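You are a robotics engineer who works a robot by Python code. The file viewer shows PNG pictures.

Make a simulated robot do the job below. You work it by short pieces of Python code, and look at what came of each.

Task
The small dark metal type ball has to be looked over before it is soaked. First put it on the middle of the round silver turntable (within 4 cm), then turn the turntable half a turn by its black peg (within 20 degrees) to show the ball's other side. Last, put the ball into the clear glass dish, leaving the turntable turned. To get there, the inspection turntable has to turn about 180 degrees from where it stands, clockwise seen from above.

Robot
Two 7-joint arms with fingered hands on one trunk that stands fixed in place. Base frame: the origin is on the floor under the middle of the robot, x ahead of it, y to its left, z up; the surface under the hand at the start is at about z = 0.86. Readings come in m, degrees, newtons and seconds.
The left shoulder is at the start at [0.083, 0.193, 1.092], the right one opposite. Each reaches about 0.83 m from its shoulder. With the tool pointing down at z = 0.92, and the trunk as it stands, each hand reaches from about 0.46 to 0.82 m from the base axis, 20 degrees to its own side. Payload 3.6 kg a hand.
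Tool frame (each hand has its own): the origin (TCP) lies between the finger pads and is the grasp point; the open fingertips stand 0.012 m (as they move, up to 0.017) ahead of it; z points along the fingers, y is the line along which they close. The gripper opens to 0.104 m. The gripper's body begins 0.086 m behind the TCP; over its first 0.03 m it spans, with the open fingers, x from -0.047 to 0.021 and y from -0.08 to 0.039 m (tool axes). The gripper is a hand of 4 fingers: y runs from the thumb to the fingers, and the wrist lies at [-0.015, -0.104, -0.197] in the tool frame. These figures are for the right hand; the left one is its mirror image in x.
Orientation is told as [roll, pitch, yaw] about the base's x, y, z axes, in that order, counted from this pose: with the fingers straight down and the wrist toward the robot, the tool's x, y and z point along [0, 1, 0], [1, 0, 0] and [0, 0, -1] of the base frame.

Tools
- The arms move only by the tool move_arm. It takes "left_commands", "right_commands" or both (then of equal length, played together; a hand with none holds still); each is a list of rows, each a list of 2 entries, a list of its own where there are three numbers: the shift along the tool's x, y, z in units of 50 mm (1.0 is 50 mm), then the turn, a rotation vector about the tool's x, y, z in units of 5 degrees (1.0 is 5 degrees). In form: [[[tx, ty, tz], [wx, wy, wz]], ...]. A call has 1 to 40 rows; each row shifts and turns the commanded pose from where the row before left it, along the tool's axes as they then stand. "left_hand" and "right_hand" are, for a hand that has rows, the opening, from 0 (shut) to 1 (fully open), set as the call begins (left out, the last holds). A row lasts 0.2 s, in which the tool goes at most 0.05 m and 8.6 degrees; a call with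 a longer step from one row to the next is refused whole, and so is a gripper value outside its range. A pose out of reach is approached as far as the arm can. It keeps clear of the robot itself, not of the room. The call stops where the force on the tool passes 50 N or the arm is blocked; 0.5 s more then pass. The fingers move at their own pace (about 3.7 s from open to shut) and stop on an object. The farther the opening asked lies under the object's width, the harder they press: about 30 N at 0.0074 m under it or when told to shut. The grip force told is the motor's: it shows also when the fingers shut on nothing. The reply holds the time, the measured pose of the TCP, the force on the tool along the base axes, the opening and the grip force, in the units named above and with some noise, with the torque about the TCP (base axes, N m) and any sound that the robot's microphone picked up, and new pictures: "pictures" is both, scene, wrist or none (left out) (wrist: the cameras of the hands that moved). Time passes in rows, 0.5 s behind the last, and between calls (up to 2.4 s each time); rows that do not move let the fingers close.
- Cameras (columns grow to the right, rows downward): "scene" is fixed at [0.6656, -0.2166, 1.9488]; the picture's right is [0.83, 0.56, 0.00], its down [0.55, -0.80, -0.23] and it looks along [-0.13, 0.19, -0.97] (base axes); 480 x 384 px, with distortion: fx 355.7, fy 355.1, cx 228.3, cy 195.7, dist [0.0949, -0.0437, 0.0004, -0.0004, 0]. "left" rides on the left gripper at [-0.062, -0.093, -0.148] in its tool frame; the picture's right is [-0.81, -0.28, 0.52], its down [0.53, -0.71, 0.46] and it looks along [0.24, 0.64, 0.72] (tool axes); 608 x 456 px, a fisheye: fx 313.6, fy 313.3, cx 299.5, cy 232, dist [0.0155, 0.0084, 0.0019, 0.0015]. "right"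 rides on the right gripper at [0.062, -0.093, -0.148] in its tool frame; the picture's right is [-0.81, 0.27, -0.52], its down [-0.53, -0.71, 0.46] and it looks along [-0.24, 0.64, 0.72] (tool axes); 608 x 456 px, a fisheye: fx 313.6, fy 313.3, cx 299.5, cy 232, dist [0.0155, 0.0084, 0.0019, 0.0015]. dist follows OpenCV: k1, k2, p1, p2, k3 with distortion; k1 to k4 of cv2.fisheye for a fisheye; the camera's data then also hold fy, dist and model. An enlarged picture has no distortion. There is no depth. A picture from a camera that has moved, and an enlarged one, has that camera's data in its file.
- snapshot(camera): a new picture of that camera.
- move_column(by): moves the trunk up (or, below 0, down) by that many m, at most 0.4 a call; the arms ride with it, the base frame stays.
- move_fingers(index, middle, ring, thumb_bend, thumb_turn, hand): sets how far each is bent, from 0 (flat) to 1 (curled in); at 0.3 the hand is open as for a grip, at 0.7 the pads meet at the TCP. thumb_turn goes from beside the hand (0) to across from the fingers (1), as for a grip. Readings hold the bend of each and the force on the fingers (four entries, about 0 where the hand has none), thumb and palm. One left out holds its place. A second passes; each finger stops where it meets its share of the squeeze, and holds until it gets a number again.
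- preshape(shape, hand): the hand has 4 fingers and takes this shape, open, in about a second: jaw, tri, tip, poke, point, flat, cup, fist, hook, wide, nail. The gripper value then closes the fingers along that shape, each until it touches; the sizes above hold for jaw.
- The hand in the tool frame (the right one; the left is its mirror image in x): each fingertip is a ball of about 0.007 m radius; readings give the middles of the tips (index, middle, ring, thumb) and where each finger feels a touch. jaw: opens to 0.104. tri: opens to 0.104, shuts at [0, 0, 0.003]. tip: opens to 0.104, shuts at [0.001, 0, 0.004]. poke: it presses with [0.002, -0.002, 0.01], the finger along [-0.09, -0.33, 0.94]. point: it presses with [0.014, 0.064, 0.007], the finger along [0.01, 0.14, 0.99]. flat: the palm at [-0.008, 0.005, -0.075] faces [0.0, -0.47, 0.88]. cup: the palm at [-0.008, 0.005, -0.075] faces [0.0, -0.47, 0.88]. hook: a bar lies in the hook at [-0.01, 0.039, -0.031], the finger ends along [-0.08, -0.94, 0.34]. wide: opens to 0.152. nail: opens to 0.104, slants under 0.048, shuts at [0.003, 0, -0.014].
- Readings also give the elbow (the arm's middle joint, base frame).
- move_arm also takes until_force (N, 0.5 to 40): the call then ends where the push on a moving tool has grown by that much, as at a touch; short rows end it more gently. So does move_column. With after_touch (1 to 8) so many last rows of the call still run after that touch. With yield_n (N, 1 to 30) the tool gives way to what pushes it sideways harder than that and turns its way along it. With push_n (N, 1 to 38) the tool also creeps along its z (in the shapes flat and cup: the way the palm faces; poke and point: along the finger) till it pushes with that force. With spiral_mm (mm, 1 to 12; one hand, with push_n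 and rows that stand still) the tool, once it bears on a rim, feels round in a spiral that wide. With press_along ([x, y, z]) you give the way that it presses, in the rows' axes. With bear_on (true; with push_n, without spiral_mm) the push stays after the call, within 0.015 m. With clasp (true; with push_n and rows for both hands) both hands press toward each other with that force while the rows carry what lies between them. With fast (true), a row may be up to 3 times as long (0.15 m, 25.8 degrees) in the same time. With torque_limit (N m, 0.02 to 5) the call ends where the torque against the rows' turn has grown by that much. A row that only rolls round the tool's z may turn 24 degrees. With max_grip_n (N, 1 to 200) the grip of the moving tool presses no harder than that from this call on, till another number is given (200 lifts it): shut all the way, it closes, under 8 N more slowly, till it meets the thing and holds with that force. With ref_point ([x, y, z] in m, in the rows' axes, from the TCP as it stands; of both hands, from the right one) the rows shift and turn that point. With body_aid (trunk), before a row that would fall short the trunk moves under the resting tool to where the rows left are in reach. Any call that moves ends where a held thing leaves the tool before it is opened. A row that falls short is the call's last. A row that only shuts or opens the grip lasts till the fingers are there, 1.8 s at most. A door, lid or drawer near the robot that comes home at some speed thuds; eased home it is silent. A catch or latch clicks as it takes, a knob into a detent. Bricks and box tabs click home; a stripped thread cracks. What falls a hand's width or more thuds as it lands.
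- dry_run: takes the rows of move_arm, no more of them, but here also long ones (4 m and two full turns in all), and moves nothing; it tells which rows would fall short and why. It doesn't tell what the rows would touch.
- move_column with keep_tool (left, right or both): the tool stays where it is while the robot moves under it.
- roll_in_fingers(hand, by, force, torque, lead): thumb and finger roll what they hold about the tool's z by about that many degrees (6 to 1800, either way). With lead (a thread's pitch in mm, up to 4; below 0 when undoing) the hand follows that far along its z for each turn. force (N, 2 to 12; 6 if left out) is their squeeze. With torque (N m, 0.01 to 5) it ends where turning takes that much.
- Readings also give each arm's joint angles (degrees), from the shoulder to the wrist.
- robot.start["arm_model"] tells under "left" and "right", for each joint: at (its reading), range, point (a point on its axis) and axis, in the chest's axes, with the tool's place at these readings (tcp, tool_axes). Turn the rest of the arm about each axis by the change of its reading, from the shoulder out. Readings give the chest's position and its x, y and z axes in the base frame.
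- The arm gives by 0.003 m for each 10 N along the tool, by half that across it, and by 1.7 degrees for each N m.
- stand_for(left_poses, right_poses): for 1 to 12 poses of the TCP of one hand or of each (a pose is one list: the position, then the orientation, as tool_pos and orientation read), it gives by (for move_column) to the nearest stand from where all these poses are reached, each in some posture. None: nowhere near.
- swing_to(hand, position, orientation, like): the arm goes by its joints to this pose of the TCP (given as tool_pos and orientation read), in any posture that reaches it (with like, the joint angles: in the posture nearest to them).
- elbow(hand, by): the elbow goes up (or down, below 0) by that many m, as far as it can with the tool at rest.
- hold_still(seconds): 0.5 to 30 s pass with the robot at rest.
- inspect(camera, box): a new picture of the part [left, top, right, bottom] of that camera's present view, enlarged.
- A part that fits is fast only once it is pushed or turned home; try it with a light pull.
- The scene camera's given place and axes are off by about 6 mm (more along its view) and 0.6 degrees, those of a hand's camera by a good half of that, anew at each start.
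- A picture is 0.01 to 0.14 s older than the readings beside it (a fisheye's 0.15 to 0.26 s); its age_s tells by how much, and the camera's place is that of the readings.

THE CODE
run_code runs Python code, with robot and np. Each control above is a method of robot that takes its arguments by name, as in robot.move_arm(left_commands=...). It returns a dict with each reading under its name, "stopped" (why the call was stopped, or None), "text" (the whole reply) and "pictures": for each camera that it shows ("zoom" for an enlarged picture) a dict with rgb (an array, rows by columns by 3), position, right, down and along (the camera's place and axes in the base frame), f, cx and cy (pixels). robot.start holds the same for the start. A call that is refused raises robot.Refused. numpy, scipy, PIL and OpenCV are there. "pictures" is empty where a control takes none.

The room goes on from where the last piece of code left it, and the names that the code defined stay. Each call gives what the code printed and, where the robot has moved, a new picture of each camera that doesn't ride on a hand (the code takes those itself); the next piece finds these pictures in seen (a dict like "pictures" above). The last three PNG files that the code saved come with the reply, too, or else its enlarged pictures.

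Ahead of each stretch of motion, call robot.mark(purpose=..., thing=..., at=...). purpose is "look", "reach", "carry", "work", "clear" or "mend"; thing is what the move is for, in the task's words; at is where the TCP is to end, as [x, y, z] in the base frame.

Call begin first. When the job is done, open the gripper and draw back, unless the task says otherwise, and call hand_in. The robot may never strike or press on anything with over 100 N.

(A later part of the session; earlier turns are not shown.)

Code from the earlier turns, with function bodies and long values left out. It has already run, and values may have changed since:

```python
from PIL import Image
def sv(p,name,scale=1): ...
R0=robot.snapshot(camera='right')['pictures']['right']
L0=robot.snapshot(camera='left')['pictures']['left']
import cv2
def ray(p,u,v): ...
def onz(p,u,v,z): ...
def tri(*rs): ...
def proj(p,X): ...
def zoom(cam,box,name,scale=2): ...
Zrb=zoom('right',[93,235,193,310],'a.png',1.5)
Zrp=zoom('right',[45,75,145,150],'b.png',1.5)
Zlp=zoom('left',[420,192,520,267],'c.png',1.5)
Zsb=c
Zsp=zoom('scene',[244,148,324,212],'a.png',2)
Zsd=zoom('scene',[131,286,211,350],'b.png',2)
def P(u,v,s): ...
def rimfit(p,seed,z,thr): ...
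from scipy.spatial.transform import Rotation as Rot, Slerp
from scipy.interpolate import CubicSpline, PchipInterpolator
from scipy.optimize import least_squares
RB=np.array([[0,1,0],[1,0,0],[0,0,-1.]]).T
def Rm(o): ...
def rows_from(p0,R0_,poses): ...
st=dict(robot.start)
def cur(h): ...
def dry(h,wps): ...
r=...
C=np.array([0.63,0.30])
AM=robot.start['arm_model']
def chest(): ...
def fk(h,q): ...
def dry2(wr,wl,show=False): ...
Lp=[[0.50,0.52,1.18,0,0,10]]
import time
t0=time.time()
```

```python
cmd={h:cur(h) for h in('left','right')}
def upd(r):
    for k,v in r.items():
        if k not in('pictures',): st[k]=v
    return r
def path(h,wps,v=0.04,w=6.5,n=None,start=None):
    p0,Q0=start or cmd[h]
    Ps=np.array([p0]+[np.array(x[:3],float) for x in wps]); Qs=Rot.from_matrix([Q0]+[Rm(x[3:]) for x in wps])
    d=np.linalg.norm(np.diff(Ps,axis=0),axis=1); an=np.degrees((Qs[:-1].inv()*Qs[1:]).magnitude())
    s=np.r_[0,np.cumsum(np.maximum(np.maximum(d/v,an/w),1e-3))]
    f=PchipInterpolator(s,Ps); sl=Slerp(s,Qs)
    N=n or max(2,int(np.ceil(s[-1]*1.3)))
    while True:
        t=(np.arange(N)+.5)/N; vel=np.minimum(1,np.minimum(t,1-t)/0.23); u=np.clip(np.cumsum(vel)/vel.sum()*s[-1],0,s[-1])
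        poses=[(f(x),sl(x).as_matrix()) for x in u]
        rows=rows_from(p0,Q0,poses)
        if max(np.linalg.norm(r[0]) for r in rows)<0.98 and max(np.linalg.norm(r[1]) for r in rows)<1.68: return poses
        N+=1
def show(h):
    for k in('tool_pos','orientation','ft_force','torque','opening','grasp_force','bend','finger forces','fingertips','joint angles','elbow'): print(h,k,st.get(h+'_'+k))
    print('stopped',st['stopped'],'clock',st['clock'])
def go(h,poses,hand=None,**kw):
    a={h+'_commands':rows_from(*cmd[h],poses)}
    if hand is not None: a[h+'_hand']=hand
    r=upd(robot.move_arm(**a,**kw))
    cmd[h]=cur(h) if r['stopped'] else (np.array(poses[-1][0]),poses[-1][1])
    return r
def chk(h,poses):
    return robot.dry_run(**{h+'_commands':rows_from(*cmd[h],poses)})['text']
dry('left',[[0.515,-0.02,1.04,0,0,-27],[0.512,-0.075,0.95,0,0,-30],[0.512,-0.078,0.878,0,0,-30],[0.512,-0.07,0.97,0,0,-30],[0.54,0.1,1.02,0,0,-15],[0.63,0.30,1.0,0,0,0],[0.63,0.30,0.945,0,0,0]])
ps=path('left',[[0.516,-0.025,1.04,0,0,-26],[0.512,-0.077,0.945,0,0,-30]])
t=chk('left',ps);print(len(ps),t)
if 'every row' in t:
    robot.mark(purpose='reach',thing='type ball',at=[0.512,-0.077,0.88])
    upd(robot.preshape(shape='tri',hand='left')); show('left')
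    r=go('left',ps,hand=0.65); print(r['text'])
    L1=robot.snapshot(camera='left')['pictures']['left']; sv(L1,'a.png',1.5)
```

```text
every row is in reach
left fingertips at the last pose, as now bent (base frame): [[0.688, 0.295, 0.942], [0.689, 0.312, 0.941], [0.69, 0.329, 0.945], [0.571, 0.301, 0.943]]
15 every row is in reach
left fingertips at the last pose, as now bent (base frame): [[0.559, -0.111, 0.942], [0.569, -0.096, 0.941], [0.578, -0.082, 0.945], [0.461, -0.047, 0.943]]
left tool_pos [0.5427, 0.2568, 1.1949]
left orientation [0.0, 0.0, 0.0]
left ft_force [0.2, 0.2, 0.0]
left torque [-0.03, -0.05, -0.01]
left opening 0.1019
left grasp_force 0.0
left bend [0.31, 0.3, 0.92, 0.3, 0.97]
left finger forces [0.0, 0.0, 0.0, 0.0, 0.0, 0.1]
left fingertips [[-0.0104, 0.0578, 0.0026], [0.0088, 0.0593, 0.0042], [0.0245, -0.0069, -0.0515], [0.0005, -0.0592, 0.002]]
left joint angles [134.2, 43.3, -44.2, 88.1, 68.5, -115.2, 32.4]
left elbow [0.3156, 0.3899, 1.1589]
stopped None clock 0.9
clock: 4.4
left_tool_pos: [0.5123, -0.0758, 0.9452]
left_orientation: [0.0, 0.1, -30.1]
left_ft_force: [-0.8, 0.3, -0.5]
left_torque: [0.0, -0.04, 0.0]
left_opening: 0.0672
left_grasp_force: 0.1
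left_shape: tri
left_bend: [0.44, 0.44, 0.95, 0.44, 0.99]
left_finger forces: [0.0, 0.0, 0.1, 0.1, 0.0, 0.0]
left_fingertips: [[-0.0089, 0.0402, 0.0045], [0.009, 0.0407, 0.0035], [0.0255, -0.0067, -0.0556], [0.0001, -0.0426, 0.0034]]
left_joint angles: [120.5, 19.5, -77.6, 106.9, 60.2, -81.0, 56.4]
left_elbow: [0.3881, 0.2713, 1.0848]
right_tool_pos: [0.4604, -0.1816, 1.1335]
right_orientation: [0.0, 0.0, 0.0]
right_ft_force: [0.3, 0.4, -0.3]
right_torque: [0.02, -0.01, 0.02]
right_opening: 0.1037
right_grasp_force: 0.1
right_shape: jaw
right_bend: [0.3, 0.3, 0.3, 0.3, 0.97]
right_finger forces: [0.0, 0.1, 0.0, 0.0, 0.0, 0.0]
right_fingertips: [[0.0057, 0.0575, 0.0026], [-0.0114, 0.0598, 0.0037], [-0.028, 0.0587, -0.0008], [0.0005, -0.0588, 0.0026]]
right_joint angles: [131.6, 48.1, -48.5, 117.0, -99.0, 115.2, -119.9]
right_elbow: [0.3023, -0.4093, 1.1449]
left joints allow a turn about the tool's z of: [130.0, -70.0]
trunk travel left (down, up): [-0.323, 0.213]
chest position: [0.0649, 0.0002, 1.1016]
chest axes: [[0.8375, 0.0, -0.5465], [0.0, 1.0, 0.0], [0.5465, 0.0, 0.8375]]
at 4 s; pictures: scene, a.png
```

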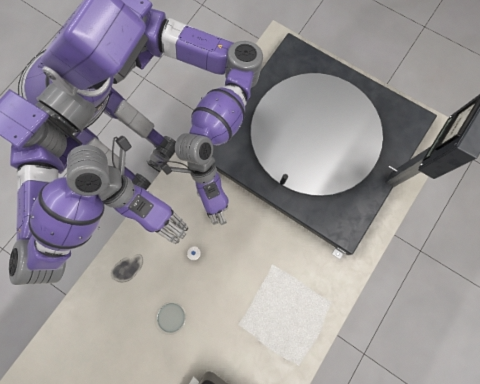

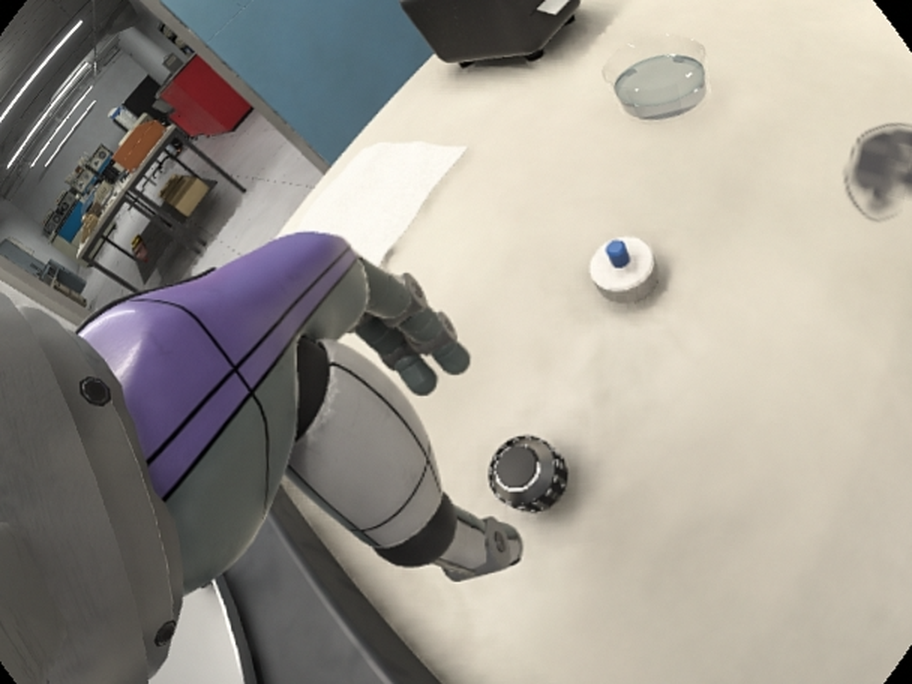

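```python
Zlb=zoom('left',[270,215,410,355],'a.png',1.5)
Zld=zoom('left',[390,5,485,100],'b.png',1.5)
Zst=zoom('scene',[225,60,410,208],'c.png',2)
st1=dict(st)
```

```text
at 4 s; pictures: a.png, b.png, c.png
```

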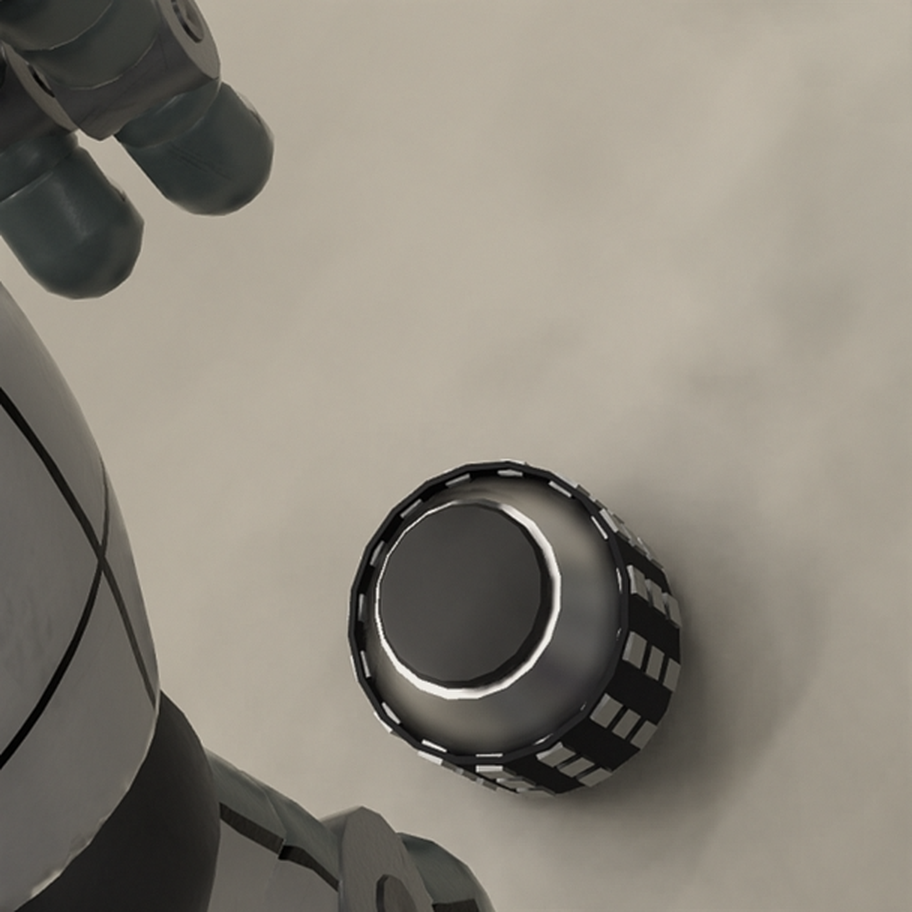

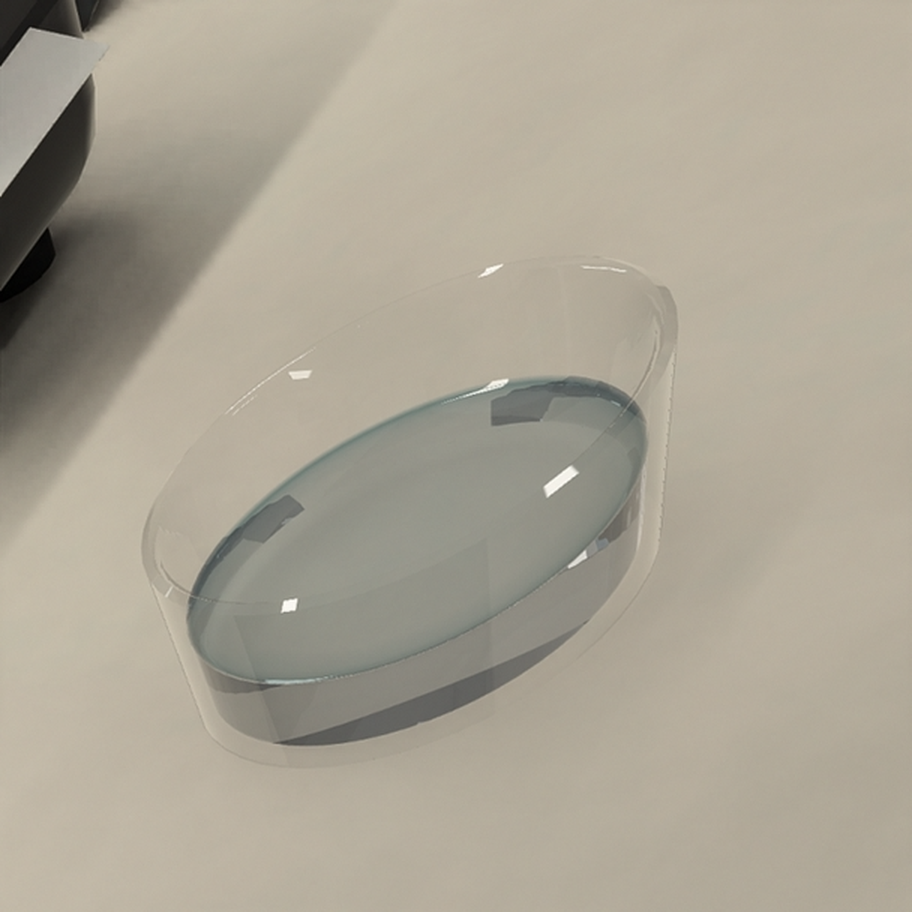

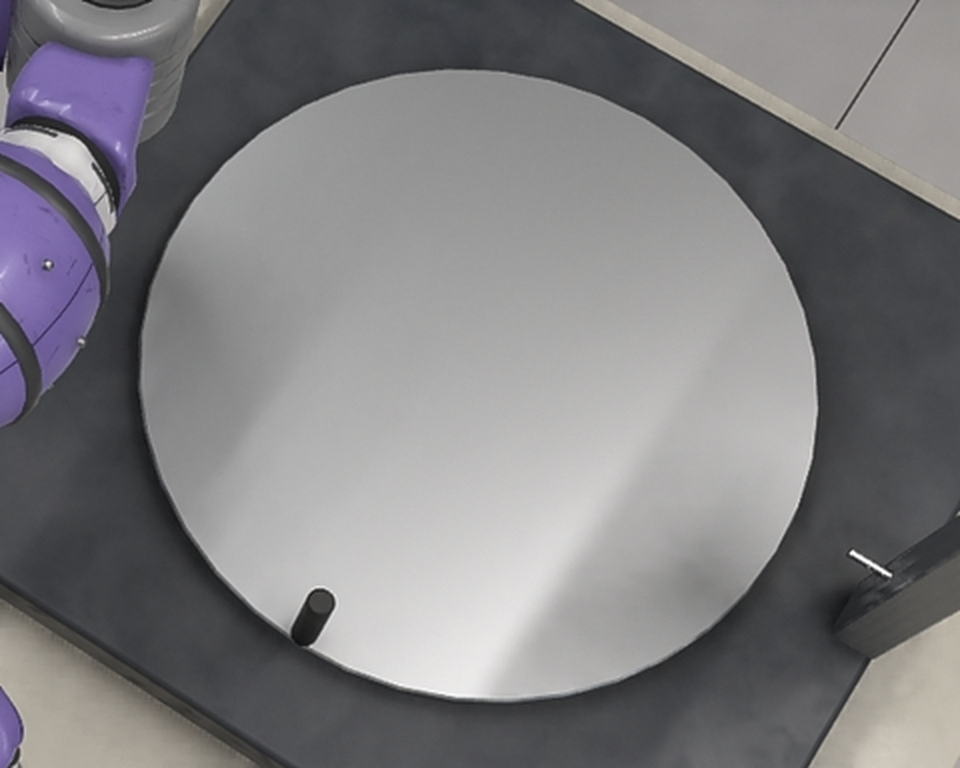

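```python
from scipy.ndimage import map_coordinates
def rimpts(p,seed,z,thr,r0=0.18,r1=0.215):
    g=cv2.GaussianBlur(np.asarray(p['rgb']).astype(np.float32).mean(2),(0,0),0.6)
    pts=[];uvs=[]
    for a in np.radians(np.arange(0,360,4)):
        rr=np.linspace(r0,r1,141)
        X=np.stack([seed[0]+rr*np.cos(a),seed[1]+rr*np.sin(a),np.full_like(rr,z)],1)
        if ((X-p['position'])@p['along']).min()<0.02: continue
        uv=proj(p,X)
        if uv[:,0].min()<1 or uv[:,1].min()<1 or uv[:,0].max()>g.shape[1]-2 or uv[:,1].max()>g.shape[0]-2: continue
        v=map_coordinates(g,[uv[:,1],uv[:,0]],order=1)
        dv=v[10:]-v[:-10]; i=dv.argmin()
        if dv[i]<-thr: pts.append(X[i+5,:2]);uvs.append(uv[i+5])
    pts=np.array(pts);uvs=np.array(uvs)
    r=least_squares(lambda q:np.hypot(*(pts-q[:2]).T)-q[2],[seed[0],seed[1],.198],loss='cauchy',f_scale=0.001)
    return uvs[abs(r.fun)<0.0012]
def corr(p,e):
    q=dict(p); A=np.stack([p['right'],p['down'],p['along']],1)
    q['position']=np.array(p['position'])+A@e[:3]; A=A@Rot.from_rotvec(e[3:]).as_matrix()
    q['right'],q['down'],q['along']=A.T; return q
def camdirs(p,uv):
    A=np.stack([p['right'],p['down'],p['along']],1)
    return np.array([A.T@ray(p,*x)[1] for x in np.atleast_2d(uv)])
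OBS=[]
def ob(cam,view,p,kind,name,uv,s=1,sig=0.001):
    uv=(np.atleast_2d(np.array(uv,float))+.5)/s-.5
    OBS.append((cam,view,np.array(p['position']),np.stack([p['right'],p['down'],p['along']],1),kind,name,camdirs(p,uv),sig))
V={'pegtop':[.63,.108,.99],'ball0':[.513,-.075,.894],'blue':[.535,-.205,.89],'tt':[.63,.30,.928,.198],'liq':[.586,-.39,.875,.039]}
ob('right','r0',Zrp,'pt','pegtop',(521,388),1.5,.0005);ob('left','l0',Zlp,'pt','pegtop',(389,389),1.5,.0005);ob('scene','s',Zsp,'pt','pegtop',(501,339),2,.0005)
ob('right','r0',Zrp,'foot','pegtop',(536,601),1.5);ob('left','l0',Zlp,'foot','pegtop',(420,548),1.5);ob('scene','s',Zsp,'foot','pegtop',(459,412),2)
ob('right','r0',Zrb,'pt','ball0',(516,407),1.5,.0005);ob('scene','s',Zsb,'pt','ball0',(256,95),1,.0005);ob('left','l1',Zlb,'pt','ball0',(460,593),1.5,.0005)
ob('right','r0',R0,'pt','blue',(353,461),1.5,.0015);ob('scene','s',Zsb,'pt','blue',(148,317),1,.0005);ob('left','l1',L1,'pt','blue',(616,247),1.5)
def tipw(s_,h,i): return np.array(s_[h+'_tool_pos'])+Rm(s_[h+'_orientation'])@np.array(s_[h+'_fingertips'][i])
ob('left','l1',Zlb,'known',tipw(st1,'left',0),(212,152),1.5,.001);ob('left','l1',Zlb,'known',tipw(st1,'left',1),(80,235),1.5,.001)
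for cam,view,p in(('scene','s',Zst),('left','l0',L0),('right','r0',R0)):
    ob(cam,view,p,'circ','tt',rimpts(p,[.63,.30],.928,10),1,.004)
ob('scene','s',Zsd,'circ','liq',[(317,385),(643,378),(485,211),(468,554),(365,268),(598,498),(597,257),(362,507)],2,.001)
ob('left','l1',Zld,'circ','liq',[(187,625),(285,684),(400,659),(500,614),(600,540),(647,440),(555,376),(400,411),(290,475),(215,558)],1.5,.001)
def ba(extra=None,verbose=True):
    cams=['scene','left','right']; views=sorted({o[1] for o in OBS if o[1]!='s'})
    names=list(V); x0=np.r_[np.zeros(18+6*len(views)),np.concatenate([V[n] for n in names])]
    def un(x):
        E={c_:x[6*i:6*i+6] for i,c_ in enumerate(cams+views)}; E['s']=np.zeros(6); k=18+6*len(views); W={}
        for n in names: W[n]=x[k:k+len(V[n])];k+=len(V[n])
        return E,W
    def f(x,rep=False):
        E,W=un(x); res=[]
        for c_ in cams:
            m=1 if c_=='scene' else .55
            res+=[E[c_][:3]/(np.array([.004,.004,.008 if c_=='scene' else .005])*m),E[c_][3:]/np.radians(.4*m)]
        for v_ in views: res+=[E[v_][:3]/.0005,E[v_][3:]/np.radians(.08)]
        for cam,view,pos,A,kind,name,D,sig in OBS:
            e=E[cam]+E[view]; o=pos+A@e[:3]; d=D@(A@Rot.from_rotvec(e[3:]).as_matrix()).T
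            if kind=='circ':
                q=W[name]; X=o+d*((q[2]-o[2])/d[:,2])[:,None]; rr=np.hypot(*(X[:,:2]-q[:2]).T)-q[3]
            else:
                X=name if kind=='known' else W[name] if kind=='pt' else np.r_[W[name][:2],W['tt'][2]]
                rr=np.cross(X-o,d[0])
            if rep: print(cam,view,kind,name if kind!='known' else '',round(float(np.sqrt((rr**2).mean() if kind=='circ' else (rr**2).sum())*1000),2))
            res.append(rr/sig)
        if extra: res.append(np.array(extra(W)))
        return np.concatenate(res)
    r=least_squares(f,x0,x_scale=0.001); E,W=un(r.x)
    sd=un(np.sqrt(np.diag(np.linalg.inv(r.jac.T@r.jac))))[1]
    if verbose: f(r.x,True)
    for c_ in cams: print(c_,E[c_][:3],np.degrees(E[c_][3:]))
    for n in names: print(n,W[n],sd[n]); V[n]=W[n]
    return E,W
E,W=ba()
from PIL import ImageDraw
def overlay(p,circs,name,s=1.5):
    im=Image.fromarray(np.asarray(p['rgb']).astype(np.uint8)); im=im.resize((int(im.width*s),int(im.height*s)),Image.LANCZOS); d=ImageDraw.Draw(im)
    for (x,y,z,r_),col in zip(circs,['red','lime','blue','yellow','cyan','magenta']*3):
        a=np.radians(np.arange(0,360,6)); uv=(proj(p,np.stack([x+r_*np.cos(a),y+r_*np.sin(a),z+0*a],1))+.5)*s-.5
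        for u,v in uv: d.ellipse([u-1,v-1,u+1,v+1],fill=col)
    im.save(name)
def fitc(p,uv,xy,s=1.5,z0=.88,r0=.02):
    def f(q): return [np.hypot(*(onz(p,*P(u,v,s),q[0])[:2]-xy))-q[1] for u,v in uv]
    r=least_squares(f,[z0,r0]); return r.x,np.abs(r.fun).max()
pb_=corr(Zlb,E['left']+E['l1']); pd_=corr(Zld,E['left']+E['l1'])
print('band top',fitc(pb_,[(349,625),(490,462),(628,595),(490,765),(575,728),(385,725),(400,505)],W['ball0'][:2]))
print('band bot',fitc(pb_,[(681,635),(668,712),(630,762),(560,793)],W['ball0'][:2]))
print('dish rim',fitc(pd_,[(141,550),(679,320),(580,255),(360,322),(230,410)],W['liq'][:2]))
print('dish bot',fitc(pd_,[(300,768),(215,742),(490,718),(600,642),(655,560)],W['liq'][:2]))
print('liq bot',fitc(pd_,[(300,745),(420,722),(590,620),(520,674)],W['liq'][:2]))
```

```text
right r0 pt pegtop 0.05
left l0 pt pegtop 0.12
scene s pt pegtop 0.17
right r0 foot pegtop 0.66
left l0 foot pegtop 0.17
scene s foot pegtop 0.48
right r0 pt ball0 0.15
scene s pt ball0 0.06
left l1 pt ball0 0.1
right r0 pt blue 1.25
scene s pt blue 0.06
left l1 pt blue 0.36
left l1 known  0.04
left l1 known  0.83
scene s circ tt 0.39
left l0 circ tt 0.6
right r0 circ tt 0.89
scene s circ liq 0.18
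left l1 circ liq 0.52
scene [-0.0009 -0.0002  0.0086] [-0.1424 -0.0749  0.2518]
left [-0.0032 -0.0031  0.    ] [-0.0929 -0.1994 -0.0025]
right [0.0008 0.0012 0.0011] [-0.2888  0.2743 -0.0468]
pegtop [0.6355 0.1072 0.9841] [0.0022 0.0012 0.0023]
ball0 [ 0.513  -0.0788  0.8938] [0.0019 0.0008 0.0028]
blue [ 0.5334 -0.2092  0.8932] [0.002  0.0013 0.0027]
tt [0.6351 0.2996 0.9206 0.1981] [0.0024 0.002  0.0027 0.001 ]
liq [ 0.5844 -0.3888  0.8806  0.0382] [0.0023 0.002  0.0025 0.0003]
band top (array([0.8867, 0.0182]), np.float64(0.00027488757538455394))
band bot (array([0.8673, 0.0178]), np.float64(0.00011647276943677759))
dish rim (array([0.8978, 0.043 ]), np.float64(0.0004543703287584605))
dish bot (array([0.8632, 0.0398]), np.float64(0.0004283614124460655))
liq bot (array([0.8671, 0.038 ]), np.float64(0.0002775205649071383))
at 4 s; pictures: none, as the robot has not moved
```

```python
robot.mark(purpose='reach',thing='type ball',at=[0.513,-0.079,0.881])
r=go('left',path('left',[[0.5132,-0.0795,0.881,0,0,-30]],v=0.02)); show('left')
r=go('left',[cmd['left']],hand=0.0,max_grip_n=9); print(r['text'])
Z=zoom('left',[220,215,400,395],'a.png',1.5)
```

```text
left tool_pos [0.5143, -0.0793, 0.8821]
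left orientation [0.0, 0.0, -30.1]
left ft_force [-0.1, 0.5, 0.1]
left torque [0.01, -0.02, -0.01]
left opening 0.0672
left grasp_force 0.0
left bend [0.44, 0.44, 0.95, 0.44, 0.99]
left finger forces [0.0, 0.0, 0.0, 0.0, 0.1, 0.1]
left fingertips [[-0.0089, 0.0402, 0.0045], [0.009, 0.0407, 0.0035], [0.0255, -0.0067, -0.0556], [0.0001, -0.0426, 0.0034]]
left joint angles [113.7, 19.5, -81.7, 106.7, 52.1, -76.7, 57.6]
left elbow [0.3793, 0.2684, 1.0479]
stopped None clock 5.8
clock: 8.1
left_tool_pos: [0.5142, -0.0792, 0.8821]
left_orientation: [0.0, 0.0, -30.1]
left_ft_force: [0.0, 1.4, -0.2]
left_mean force: [-0.03, 0.19, 0.07]
left_torque: [-0.03, 0.02, 0.04]
left_opening: 0.0298
left_grasp_force: 7.3
left_shape: tri
left_bend: [0.6, 0.6, 0.98, 0.56, 1.0]
left_finger forces: [3.2, 3.5, 0.0, 0.0, 6.2, 0.1]
left_fingertips: [[-0.0093, 0.0189, 0.0032], [0.0095, 0.0198, 0.0039], [0.0256, -0.0068, -0.0591], [0.0001, -0.025, 0.0038]]
left_touch: [[-0.0065, 0.0145, 0.0036], [0.0069, 0.0148, 0.0041], -, [-0.002, -0.019, 0.0038]]
left_joint angles: [113.7, 19.6, -81.7, 106.7, 52.1, -76.7, 57.6]
left_elbow: [0.3793, 0.2684, 1.0479]
right_tool_pos: [0.4603, -0.1816, 1.1335]
right_orientation: [0.0, 0.0, 0.0]
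right_ft_force: [0.7, 1.0, -0.5]
right_mean force: [-0.01, -0.03, 0.07]
right_torque: [-0.02, 0.0, -0.01]
right_opening: 0.1037
right_grasp_force: 0.0
right_shape: jaw
right_bend: [0.3, 0.3, 0.3, 0.3, 0.97]
right_finger forces: [0.0, 0.0, 0.0, 0.1, 0.1, 0.0]
right_fingertips: [[0.0057, 0.0575, 0.0026], [-0.0114, 0.0598, 0.0037], [-0.028, 0.0587, -0.0008], [0.0005, -0.0588, 0.0026]]
right_joint angles: [131.6, 48.1, -48.5, 117.0, -99.0, 115.2, -119.9]
right_elbow: [0.3023, -0.4093, 1.1449]
left joints allow a turn about the tool's z of: [140.0, -130.0]
trunk travel left (down, up): [-0.323, 0.213]
chest position: [0.0649, 0.0002, 1.1016]
chest axes: [[0.8375, 0.0, -0.5464], [0.0, 1.0, 0.0], [0.5464, 0.0, 0.8375]]
at 8 s; pictures: scene, a.png
```

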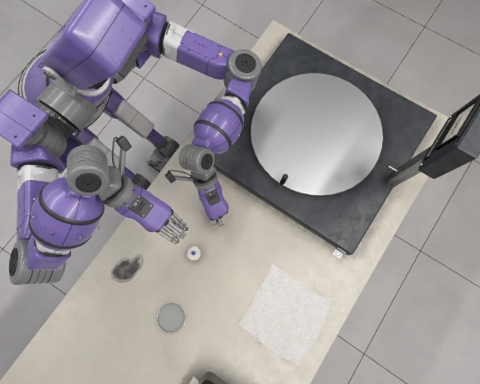

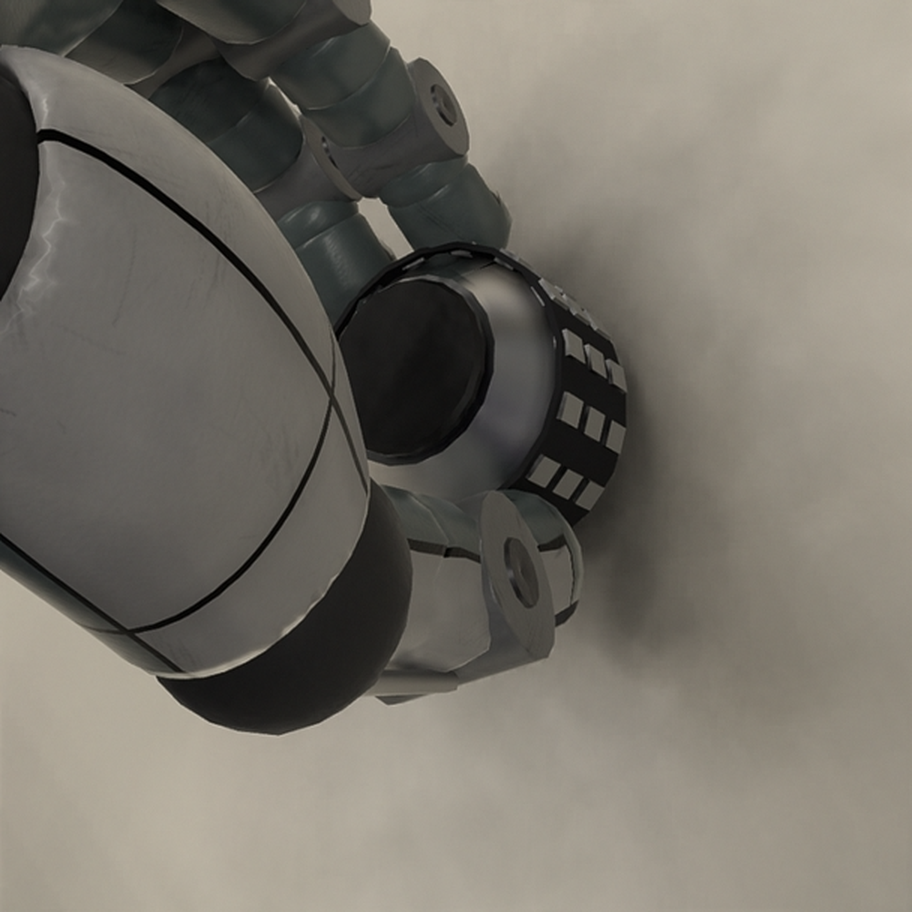

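```python
Zg=Z; stg=dict(st)
ps=path('left',[[0.514,-0.074,0.93,0,0,-29],[0.52,-0.01,0.99,0,0,-22],[0.545,0.13,1.012,0,0,-6],[0.622,0.283,0.99,0,0,9],[0.636,0.2998,0.953,0,0,10]],v=0.035)
t=chk('left',ps);print(len(ps),t)
if 'every row' in t:
    robot.mark(purpose='carry',thing='type ball',at=[0.636,0.30,0.943])
    r=go('left',ps); show('left')
    L2=robot.snapshot(camera='left')['pictures']['left']; sv(L2,'a.png',1.5)
    Z=zoom('left',[220,215,400,395],'b.png',1.5)
    st2=dict(st)
```

```text
19 every row is in reach
left fingertips at the last pose, as now bent (base frame): [[0.656, 0.295, 0.949], [0.654, 0.313, 0.949], [0.624, 0.324, 1.013], [0.611, 0.296, 0.95]]
left tool_pos [0.6344, 0.3012, 0.953]
left orientation [0.2, 0.0, 10.0]
left ft_force [0.5, -0.2, -0.6]
left torque [0.0, -0.01, 0.01]
left opening 0.0283
left grasp_force 9.2
left bend [0.61, 0.6, 1.0, 0.57, 1.0]
left finger forces [4.8, 4.3, 0.1, 0.0, 8.5, 0.1]
left fingertips [[-0.0079, 0.0189, 0.0045], [0.0086, 0.0197, 0.0039], [0.025, -0.004, -0.0646], [0.0001, -0.025, 0.0038]]
left joint angles [118.4, 55.4, -72.6, 91.0, 61.6, -76.9, 44.6]
left elbow [0.2825, 0.4366, 1.0856]
stopped None clock 12.3
at 12 s; pictures: scene, a.png, b.png
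```

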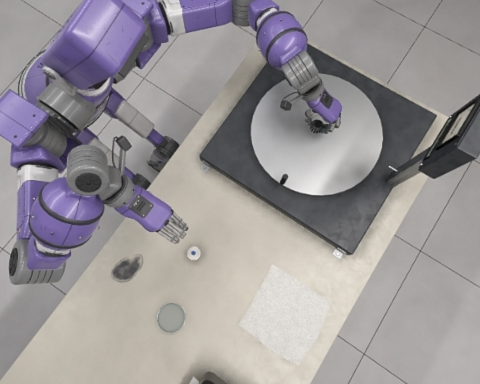

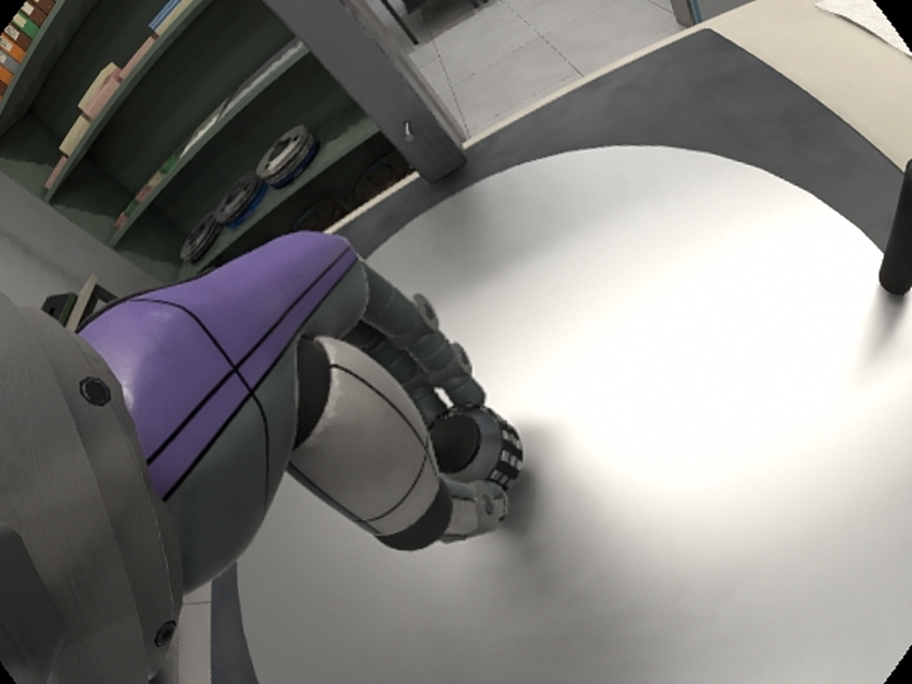

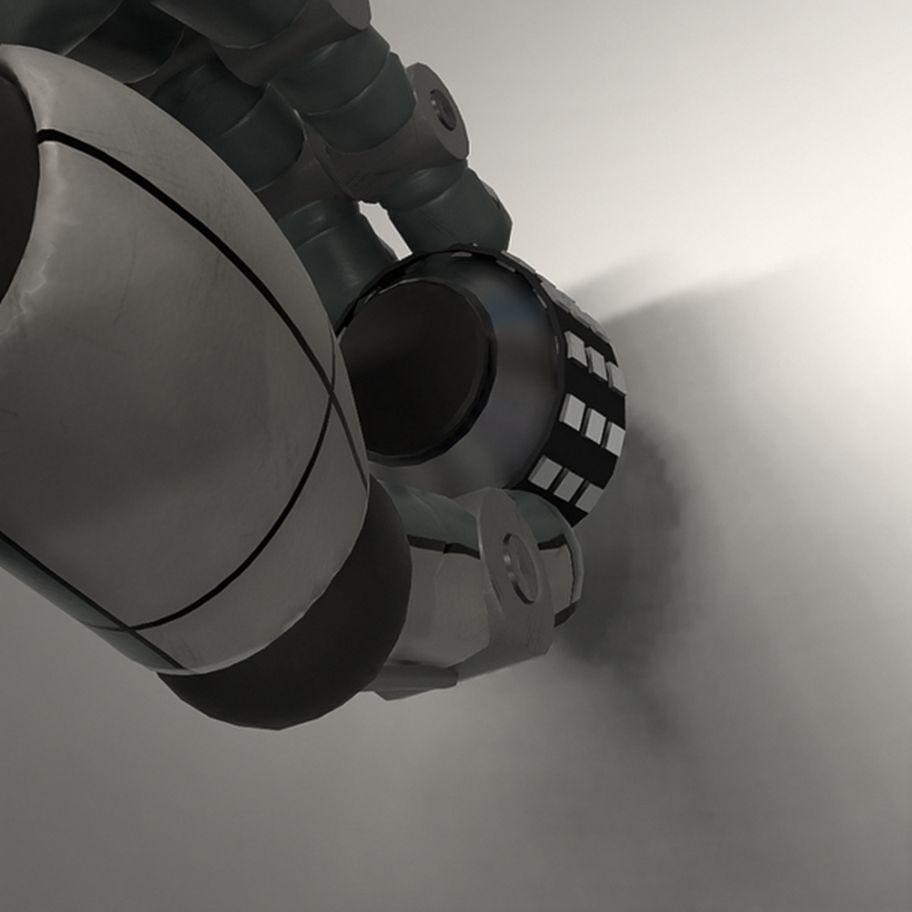

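```python
p,Q=cmd['left']
ps=[(p+np.array([0,0,-0.002*i]),Q) for i in range(1,10)]
r=go('left',ps,until_force=2.0); show('left'); print(r['text'][:300])
Z=zoom('left',[220,215,400,395],'b.png',1.5)
```

```text
left tool_pos [0.6356, 0.3007, 0.9384]
left orientation [0.2, 0.0, 10.0]
left ft_force [-0.1, -0.3, 0.3]
left torque [0.03, 0.02, 0.0]
left opening 0.0286
left grasp_force 9.2
left bend [0.61, 0.6, 1.0, 0.57, 1.0]
left finger forces [4.9, 4.4, 0.0, 0.0, 8.7, 0.0]
left fingertips [[-0.0079, 0.0189, 0.0045], [0.0086, 0.0197, 0.0039], [0.025, -0.004, -0.0646], [0.0001, -0.025, 0.0038]]
left joint angles [116.6, 55.6, -72.8, 91.4, 60.5, -75.4, 45.5]
left elbow [0.2804, 0.4325, 1.0778]
stopped stopped in row 9 (left hand): the force on the tool changed by as much as was asked; the commanded pose now lies on the row's line, as far along as the tool got clock 14.8
clock: 14.8
left_tool_pos: [0.6356, 0.3007, 0.9384]
left_orientation: [0.2, 0.0, 10.0]
left_ft_force: [-0.1, -0.3, 0.3]
left_torque: [0.03, 0.02, 0.0]
left_opening: 0.0286
left_grasp_force: 9.2
left_shape: tri
left_bend: [0.61, 0.6, 1.0, 0.57, 1.0]
left_finger forces: [4.9, 4.4, 0.0, 0.0, 8.7, 0.0]
at 15 s; pictures: scene, b.png
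```

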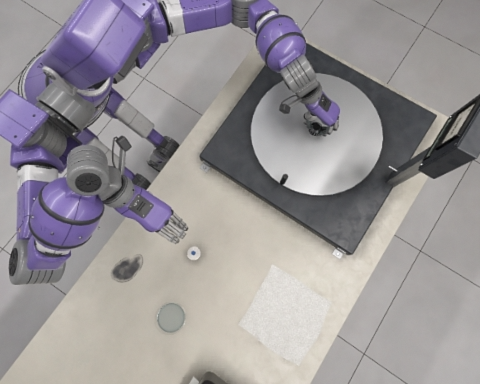

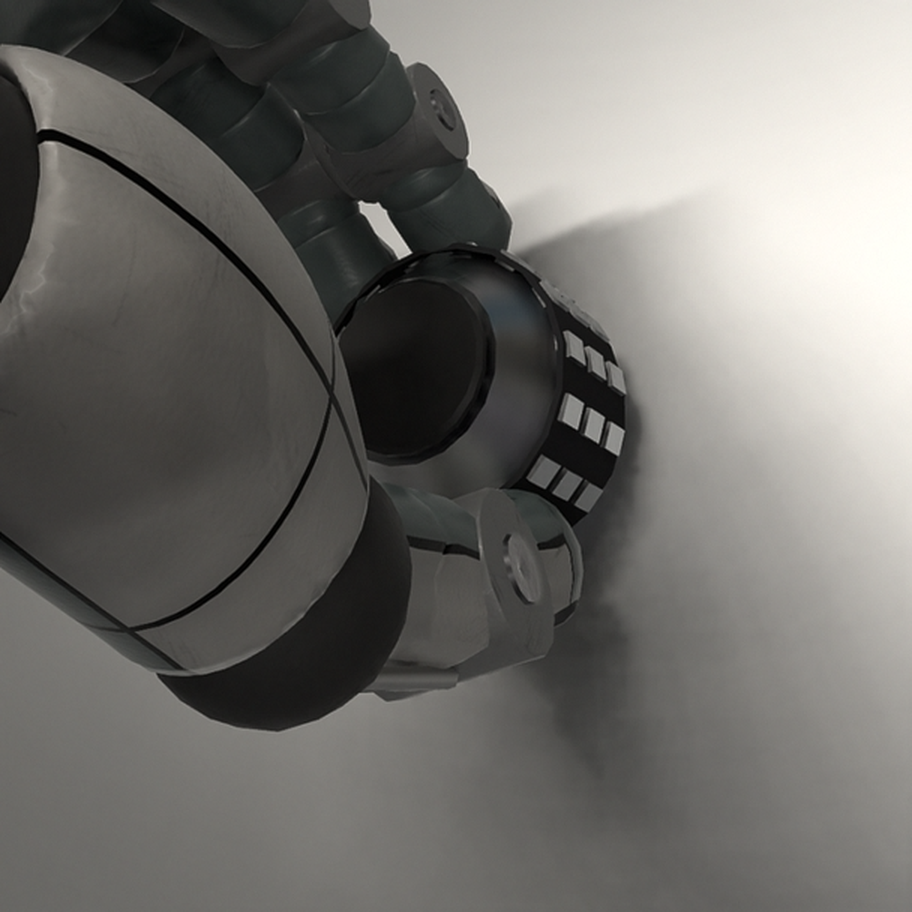

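```python
L3=robot.snapshot(camera='left')['pictures']['left']
for view,p in(('l2',L2),('l3',L3)):
    uv=rimpts(corr(p,E['left']),W['tt'][:2],W['tt'][2],8,0.185,0.212); print(len(uv))
    ob('left',view,p,'circ','tt',uv,1,.002)
ob('left','l2',L2,'foot','pegtop',(896,280),1.5,.001)
E,W=ba()
C=W['tt'][:2]; pg=W['pegtop']; rad=np.hypot(*(pg[:2]-C)); a0=np.degrees(np.arctan2(*(pg[:2]-C)[::-1])); print(rad,a0)
for y0,y1 in ((30,-20),(45,-20),(60,-25),(75,-25)):
    w=[[0.635,0.29,1.0,0,0,15],[pg[0],pg[1],1.02,0,0,y0]]
    for s in np.linspace(0,1,25):
        a=np.radians(a0-180*s); w.append([C[0]+rad*np.cos(a),C[1]+rad*np.sin(a),0.965,0,0,y0+(y1-y0)*s])
    w.append([0.62,0.49,1.03,0,0,y1+5])
    print(y0,y1); dry('left',w)
```

```text
32
31
right r0 pt pegtop 0.02
left l0 pt pegtop 0.21
scene s pt pegtop 0.18
right r0 foot pegtop 0.96
left l0 foot pegtop 0.19
scene s foot pegtop 0.41
right r0 pt ball0 0.26
scene s pt ball0 0.03
left l1 pt ball0 0.26
right r0 pt blue 1.37
scene s pt blue 0.06
left l1 pt blue 0.42
left l1 known  0.21
left l1 known  0.64
scene s circ tt 0.37
left l0 circ tt 0.54
right r0 circ tt 0.84
scene s circ liq 0.18
left l1 circ liq 0.52
left l2 circ tt 0.53
left l3 circ tt 0.47
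left l2 foot pegtop 0.57
scene [-0.0007  0.0005  0.0081] [-0.1719 -0.0285  0.3284]
left [-0.0035 -0.0032  0.0008] [-0.0948 -0.2427  0.0587]
right [0.0005 0.0011 0.0027] [-0.3086  0.3045 -0.0524]
pegtop [0.6372 0.1073 0.9819] [0.0018 0.001  0.0018]
ball0 [ 0.5142 -0.079   0.8921] [0.0017 0.0008 0.0025]
blue [ 0.5345 -0.2097  0.8919] [0.0018 0.0012 0.0025]
tt [0.637  0.3003 0.9179 0.1987] [0.0019 0.0014 0.0019 0.0007]
liq [ 0.5854 -0.3897  0.8795  0.0383] [0.0022 0.0018 0.0023 0.0003]
0.19307050537170328 -89.95197132777021
30 -20
every row is in reach
left fingertips at the last pose, as now bent (base frame): [[0.636, 0.477, 1.025], [0.641, 0.492, 1.025], [0.622, 0.515, 1.093], [0.596, 0.496, 1.026]]
45 -20
every row is in reach
left fingertips at the last pose, as now bent (base frame): [[0.636, 0.477, 1.025], [0.641, 0.492, 1.025], [0.623, 0.515, 1.093], [0.596, 0.496, 1.026]]
60 -25
every row is in reach
left fingertips at the last pose, as now bent (base frame): [[0.635, 0.476, 1.025], [0.641, 0.491, 1.025], [0.624, 0.515, 1.093], [0.596, 0.498, 1.026]]
75 -25
every row is in reach
left fingertips at the last pose, as now bent (base frame): [[0.635, 0.476, 1.025], [0.642, 0.49, 1.025], [0.625, 0.515, 1.093], [0.597, 0.498, 1.026]]
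at 15 s; pictures: scene
```

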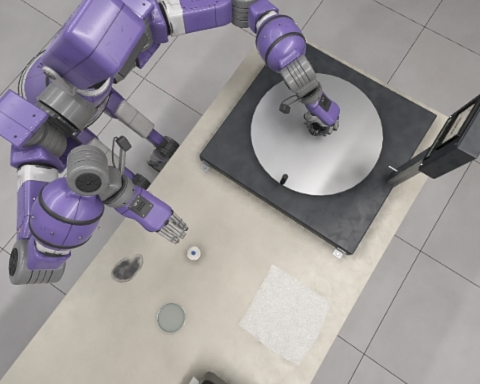

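```python
robot.mark(purpose='clear',thing='type ball',at=[0.636,0.30,0.99])
r=go('left',[cmd['left']],hand=0.5); print(st['left_opening'],st['left_finger forces'])
if st['left_opening']>0.045:
    ps=path('left',[[0.636,0.298,0.985,0,0,11],[0.636,0.225,1.018,0,0,23],[pg[0],pg[1],1.008,0,0,40]],v=0.035)
    t=chk('left',ps);print(len(ps),t)
    robot.mark(purpose='reach',thing='black peg',at=[pg[0],pg[1],0.962])
    r=go('left',ps); show('left'); st4=dict(st)
    L4=robot.snapshot(camera='left')['pictures']['left']; sv(L4,'a.png',1.5)
    Zl4=zoom('left',[250,215,410,375],'b.png',1.5)
    Zs4=zoom('scene',[280,100,360,164],'c.png',2)
```

```text
0.0516 [0.1, 0.1, 0.0, 0.1, 0.0, 0.1]
10 every row is in reach
left fingertips at the last pose, as now bent (base frame): [[0.669, 0.121, 1.004], [0.658, 0.134, 1.004], [0.616, 0.122, 1.064], [0.612, 0.085, 1.005]]
left tool_pos [0.6369, 0.1079, 1.0078]
left orientation [-0.1, 0.0, 40.0]
left ft_force [0.4, 0.1, 0.9]
left torque [-0.01, -0.02, 0.01]
left opening 0.0516
left grasp_force 0.0
left bend [0.5, 0.5, 0.95, 0.5, 1.0]
left finger forces [0.0, 0.1, 0.0, 0.1, 0.1, 0.0]
left fingertips [[-0.0087, 0.0327, 0.0045], [0.0081, 0.032, 0.004], [0.0251, -0.0071, -0.0555], [0.0007, -0.0344, 0.0025]]
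left joint angles [129.4, 21.3, -79.6, 79.9, 55.7, -106.5, 89.5]
left elbow [0.3813, 0.2803, 1.1343]
stopped None clock 19.1
at 19 s; pictures: scene, a.png, b.png, c.png
```

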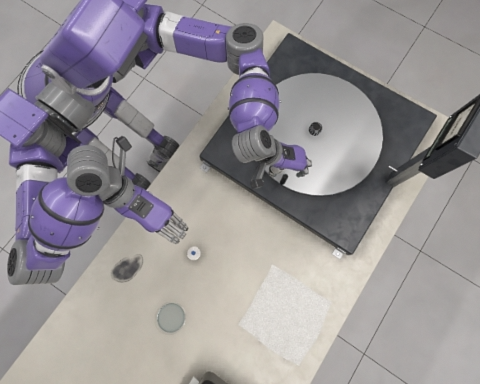

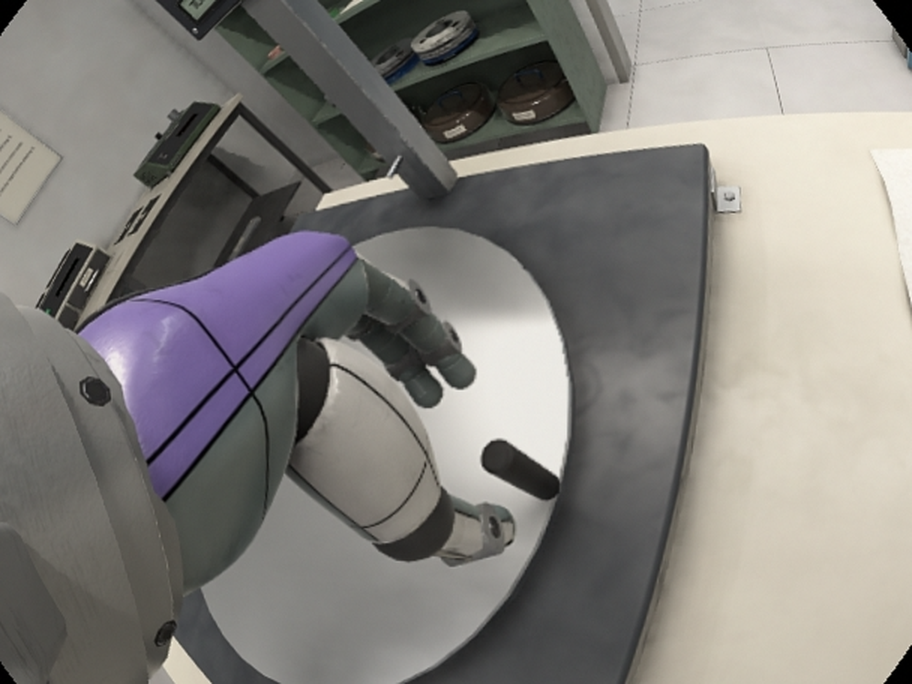

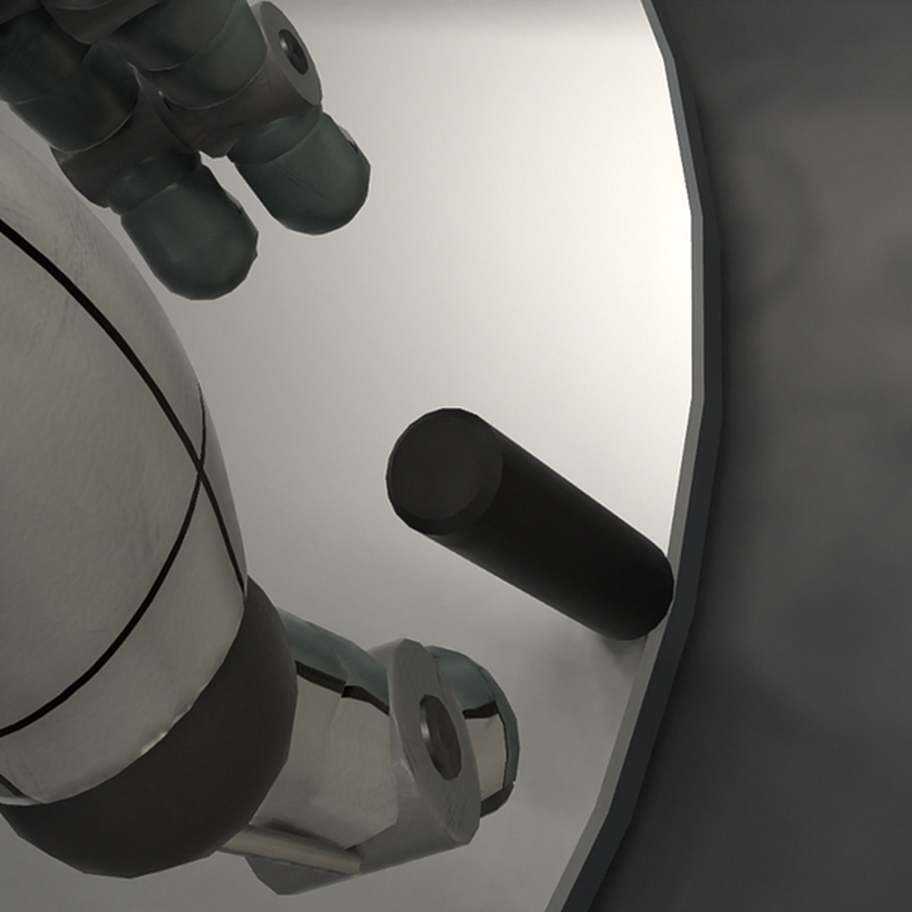

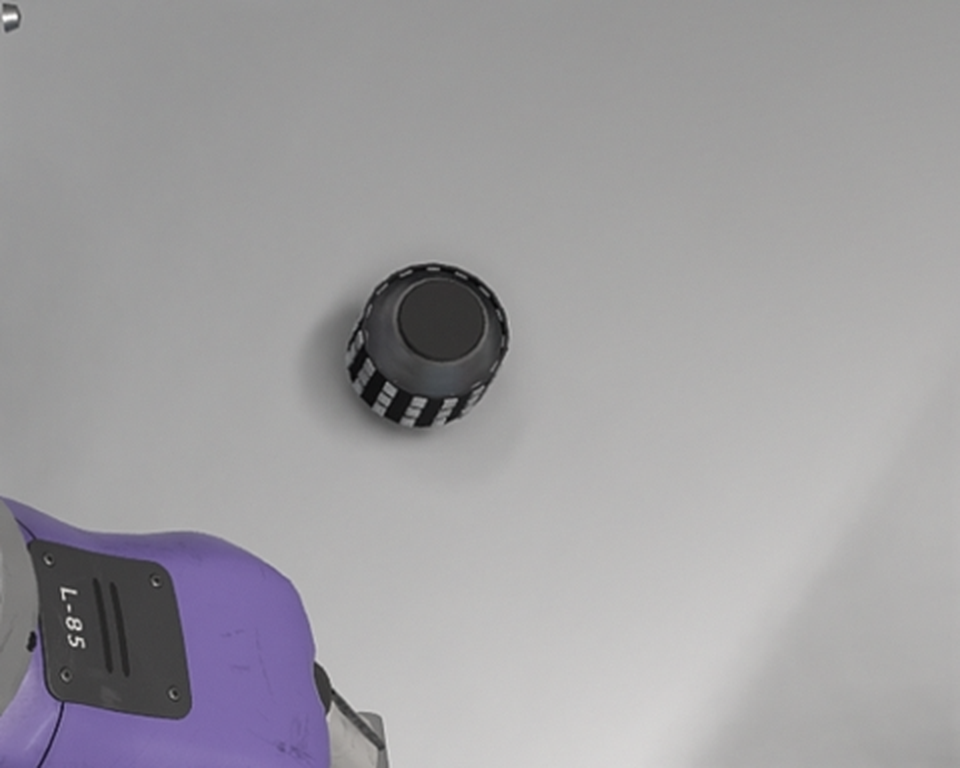

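```python
ob('left','l4',Zl4,'pt','pegtop',(441,468),1.5,.0005); ob('left','l4',Zl4,'foot','pegtop',(627,590),1.5,.0007)
ob('left','l4',Zl4,'known',tipw(st4,'left',0),(314,178),1.5,.001);ob('left','l4',Zl4,'known',tipw(st4,'left',1),(202,245),1.5,.001)
uv=rimpts(corr(L4,E['left']),W['tt'][:2],W['tt'][2],8,0.185,0.212); ob('left','l4',L4,'circ','tt',uv,1,.003)
ex=lambda W:[(W['ball0'][0]-0.5125)/.001,(W['ball0'][1]+0.0782)/.001]
E,W=ba(ex,verbose=False)
C=W['tt'][:2]; pg=W['pegtop']; rad=np.hypot(*(pg[:2]-C)); a0=np.degrees(np.arctan2(*(pg[:2]-C)[::-1])); print(rad,a0)
btz=W['ball0'][2]+0.0563
print('ball on tt',onz(corr(Zs4,E['scene']),*P(442,319,2),btz))
```

```text
scene [-0.0008  0.0019  0.0079] [-0.1324 -0.0099  0.4765]
left [-0.0033 -0.0034  0.0015] [-0.0276 -0.2017  0.0886]
right [0.0004 0.0012 0.0033] [-0.3704  0.3439  0.0377]
pegtop [0.6383 0.1067 0.9811] [0.0007 0.0008 0.0012]
ball0 [ 0.5143 -0.0793  0.8918] [0.0007 0.0005 0.0016]
blue [ 0.5346 -0.2102  0.8914] [0.001  0.0009 0.0019]
tt [0.6385 0.3001 0.917  0.1991] [0.0009 0.0011 0.0012 0.0006]
liq [ 0.5851 -0.3902  0.8791  0.0383] [0.0013 0.0014 0.0018 0.0003]
0.19338986526034355 -90.04790529124895
ball on tt [0.6325 0.3001 0.9481]
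at 19 s; pictures: none, as the robot has not moved
```

```python
cmd['left']=cur('left')
r=go('left',path('left',[[pg[0],pg[1],0.962,0,0,40]],v=0.016),hand=0.33); show('left')
r=go('left',[cmd['left']],hand=0.0,max_grip_n=9); show('left'); print(r.get('left_touch'),r.get('left_mean force'))
Z=zoom('left',[220,215,400,395],'a.png',1.5)
```

```text
left tool_pos [0.6393, 0.1053, 0.9612]
left orientation [-0.1, 0.0, 40.0]
left ft_force [-0.4, -0.4, -0.3]
left torque [0.02, 0.03, 0.03]
left opening 0.0322
left grasp_force 0.1
left bend [0.6, 0.59, 0.96, 0.58, 1.0]
left finger forces [0.0, 0.1, 0.1, 0.0, 0.1, 0.1]
left fingertips [[-0.009, 0.0211, 0.0038], [0.0089, 0.0219, 0.0031], [0.024, -0.0076, -0.0576], [0.0002, -0.0212, 0.0021]]
left joint angles [124.6, 21.9, -80.7, 81.9, 52.6, -103.9, 92.2]
left elbow [0.3805, 0.2805, 1.1109]
stopped None clock 20.4
left tool_pos [0.6391, 0.1054, 0.9613]
left orientation [-0.1, 0.0, 40.0]
left ft_force [0.3, 0.2, 1.4]
left torque [0.0, 0.0, 0.02]
left opening 0.0081
left grasp_force 6.2
left bend [0.69, 0.67, 0.98, 0.66, 1.0]
left finger forces [3.0, 3.0, 0.0, 0.0, 5.3, 0.1]
left fingertips [[-0.0094, 0.0079, 0.0037], [0.0085, 0.0113, 0.0047], [0.0248, -0.0075, -0.0583], [0.0006, -0.0143, 0.0027]]
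left joint angles [124.6, 21.9, -80.7, 81.9, 52.6, -104.0, 92.2]
left elbow [0.3805, 0.2805, 1.1109]
stopped None clock 22.3
[[-0.0053, 0.0059, 0.0037], [0.0047, 0.0077, 0.0044], None, [0.0006, -0.0077, 0.003]] [-0.03, 0.07, 0.14]
at 22 s; pictures: scene, a.png
```

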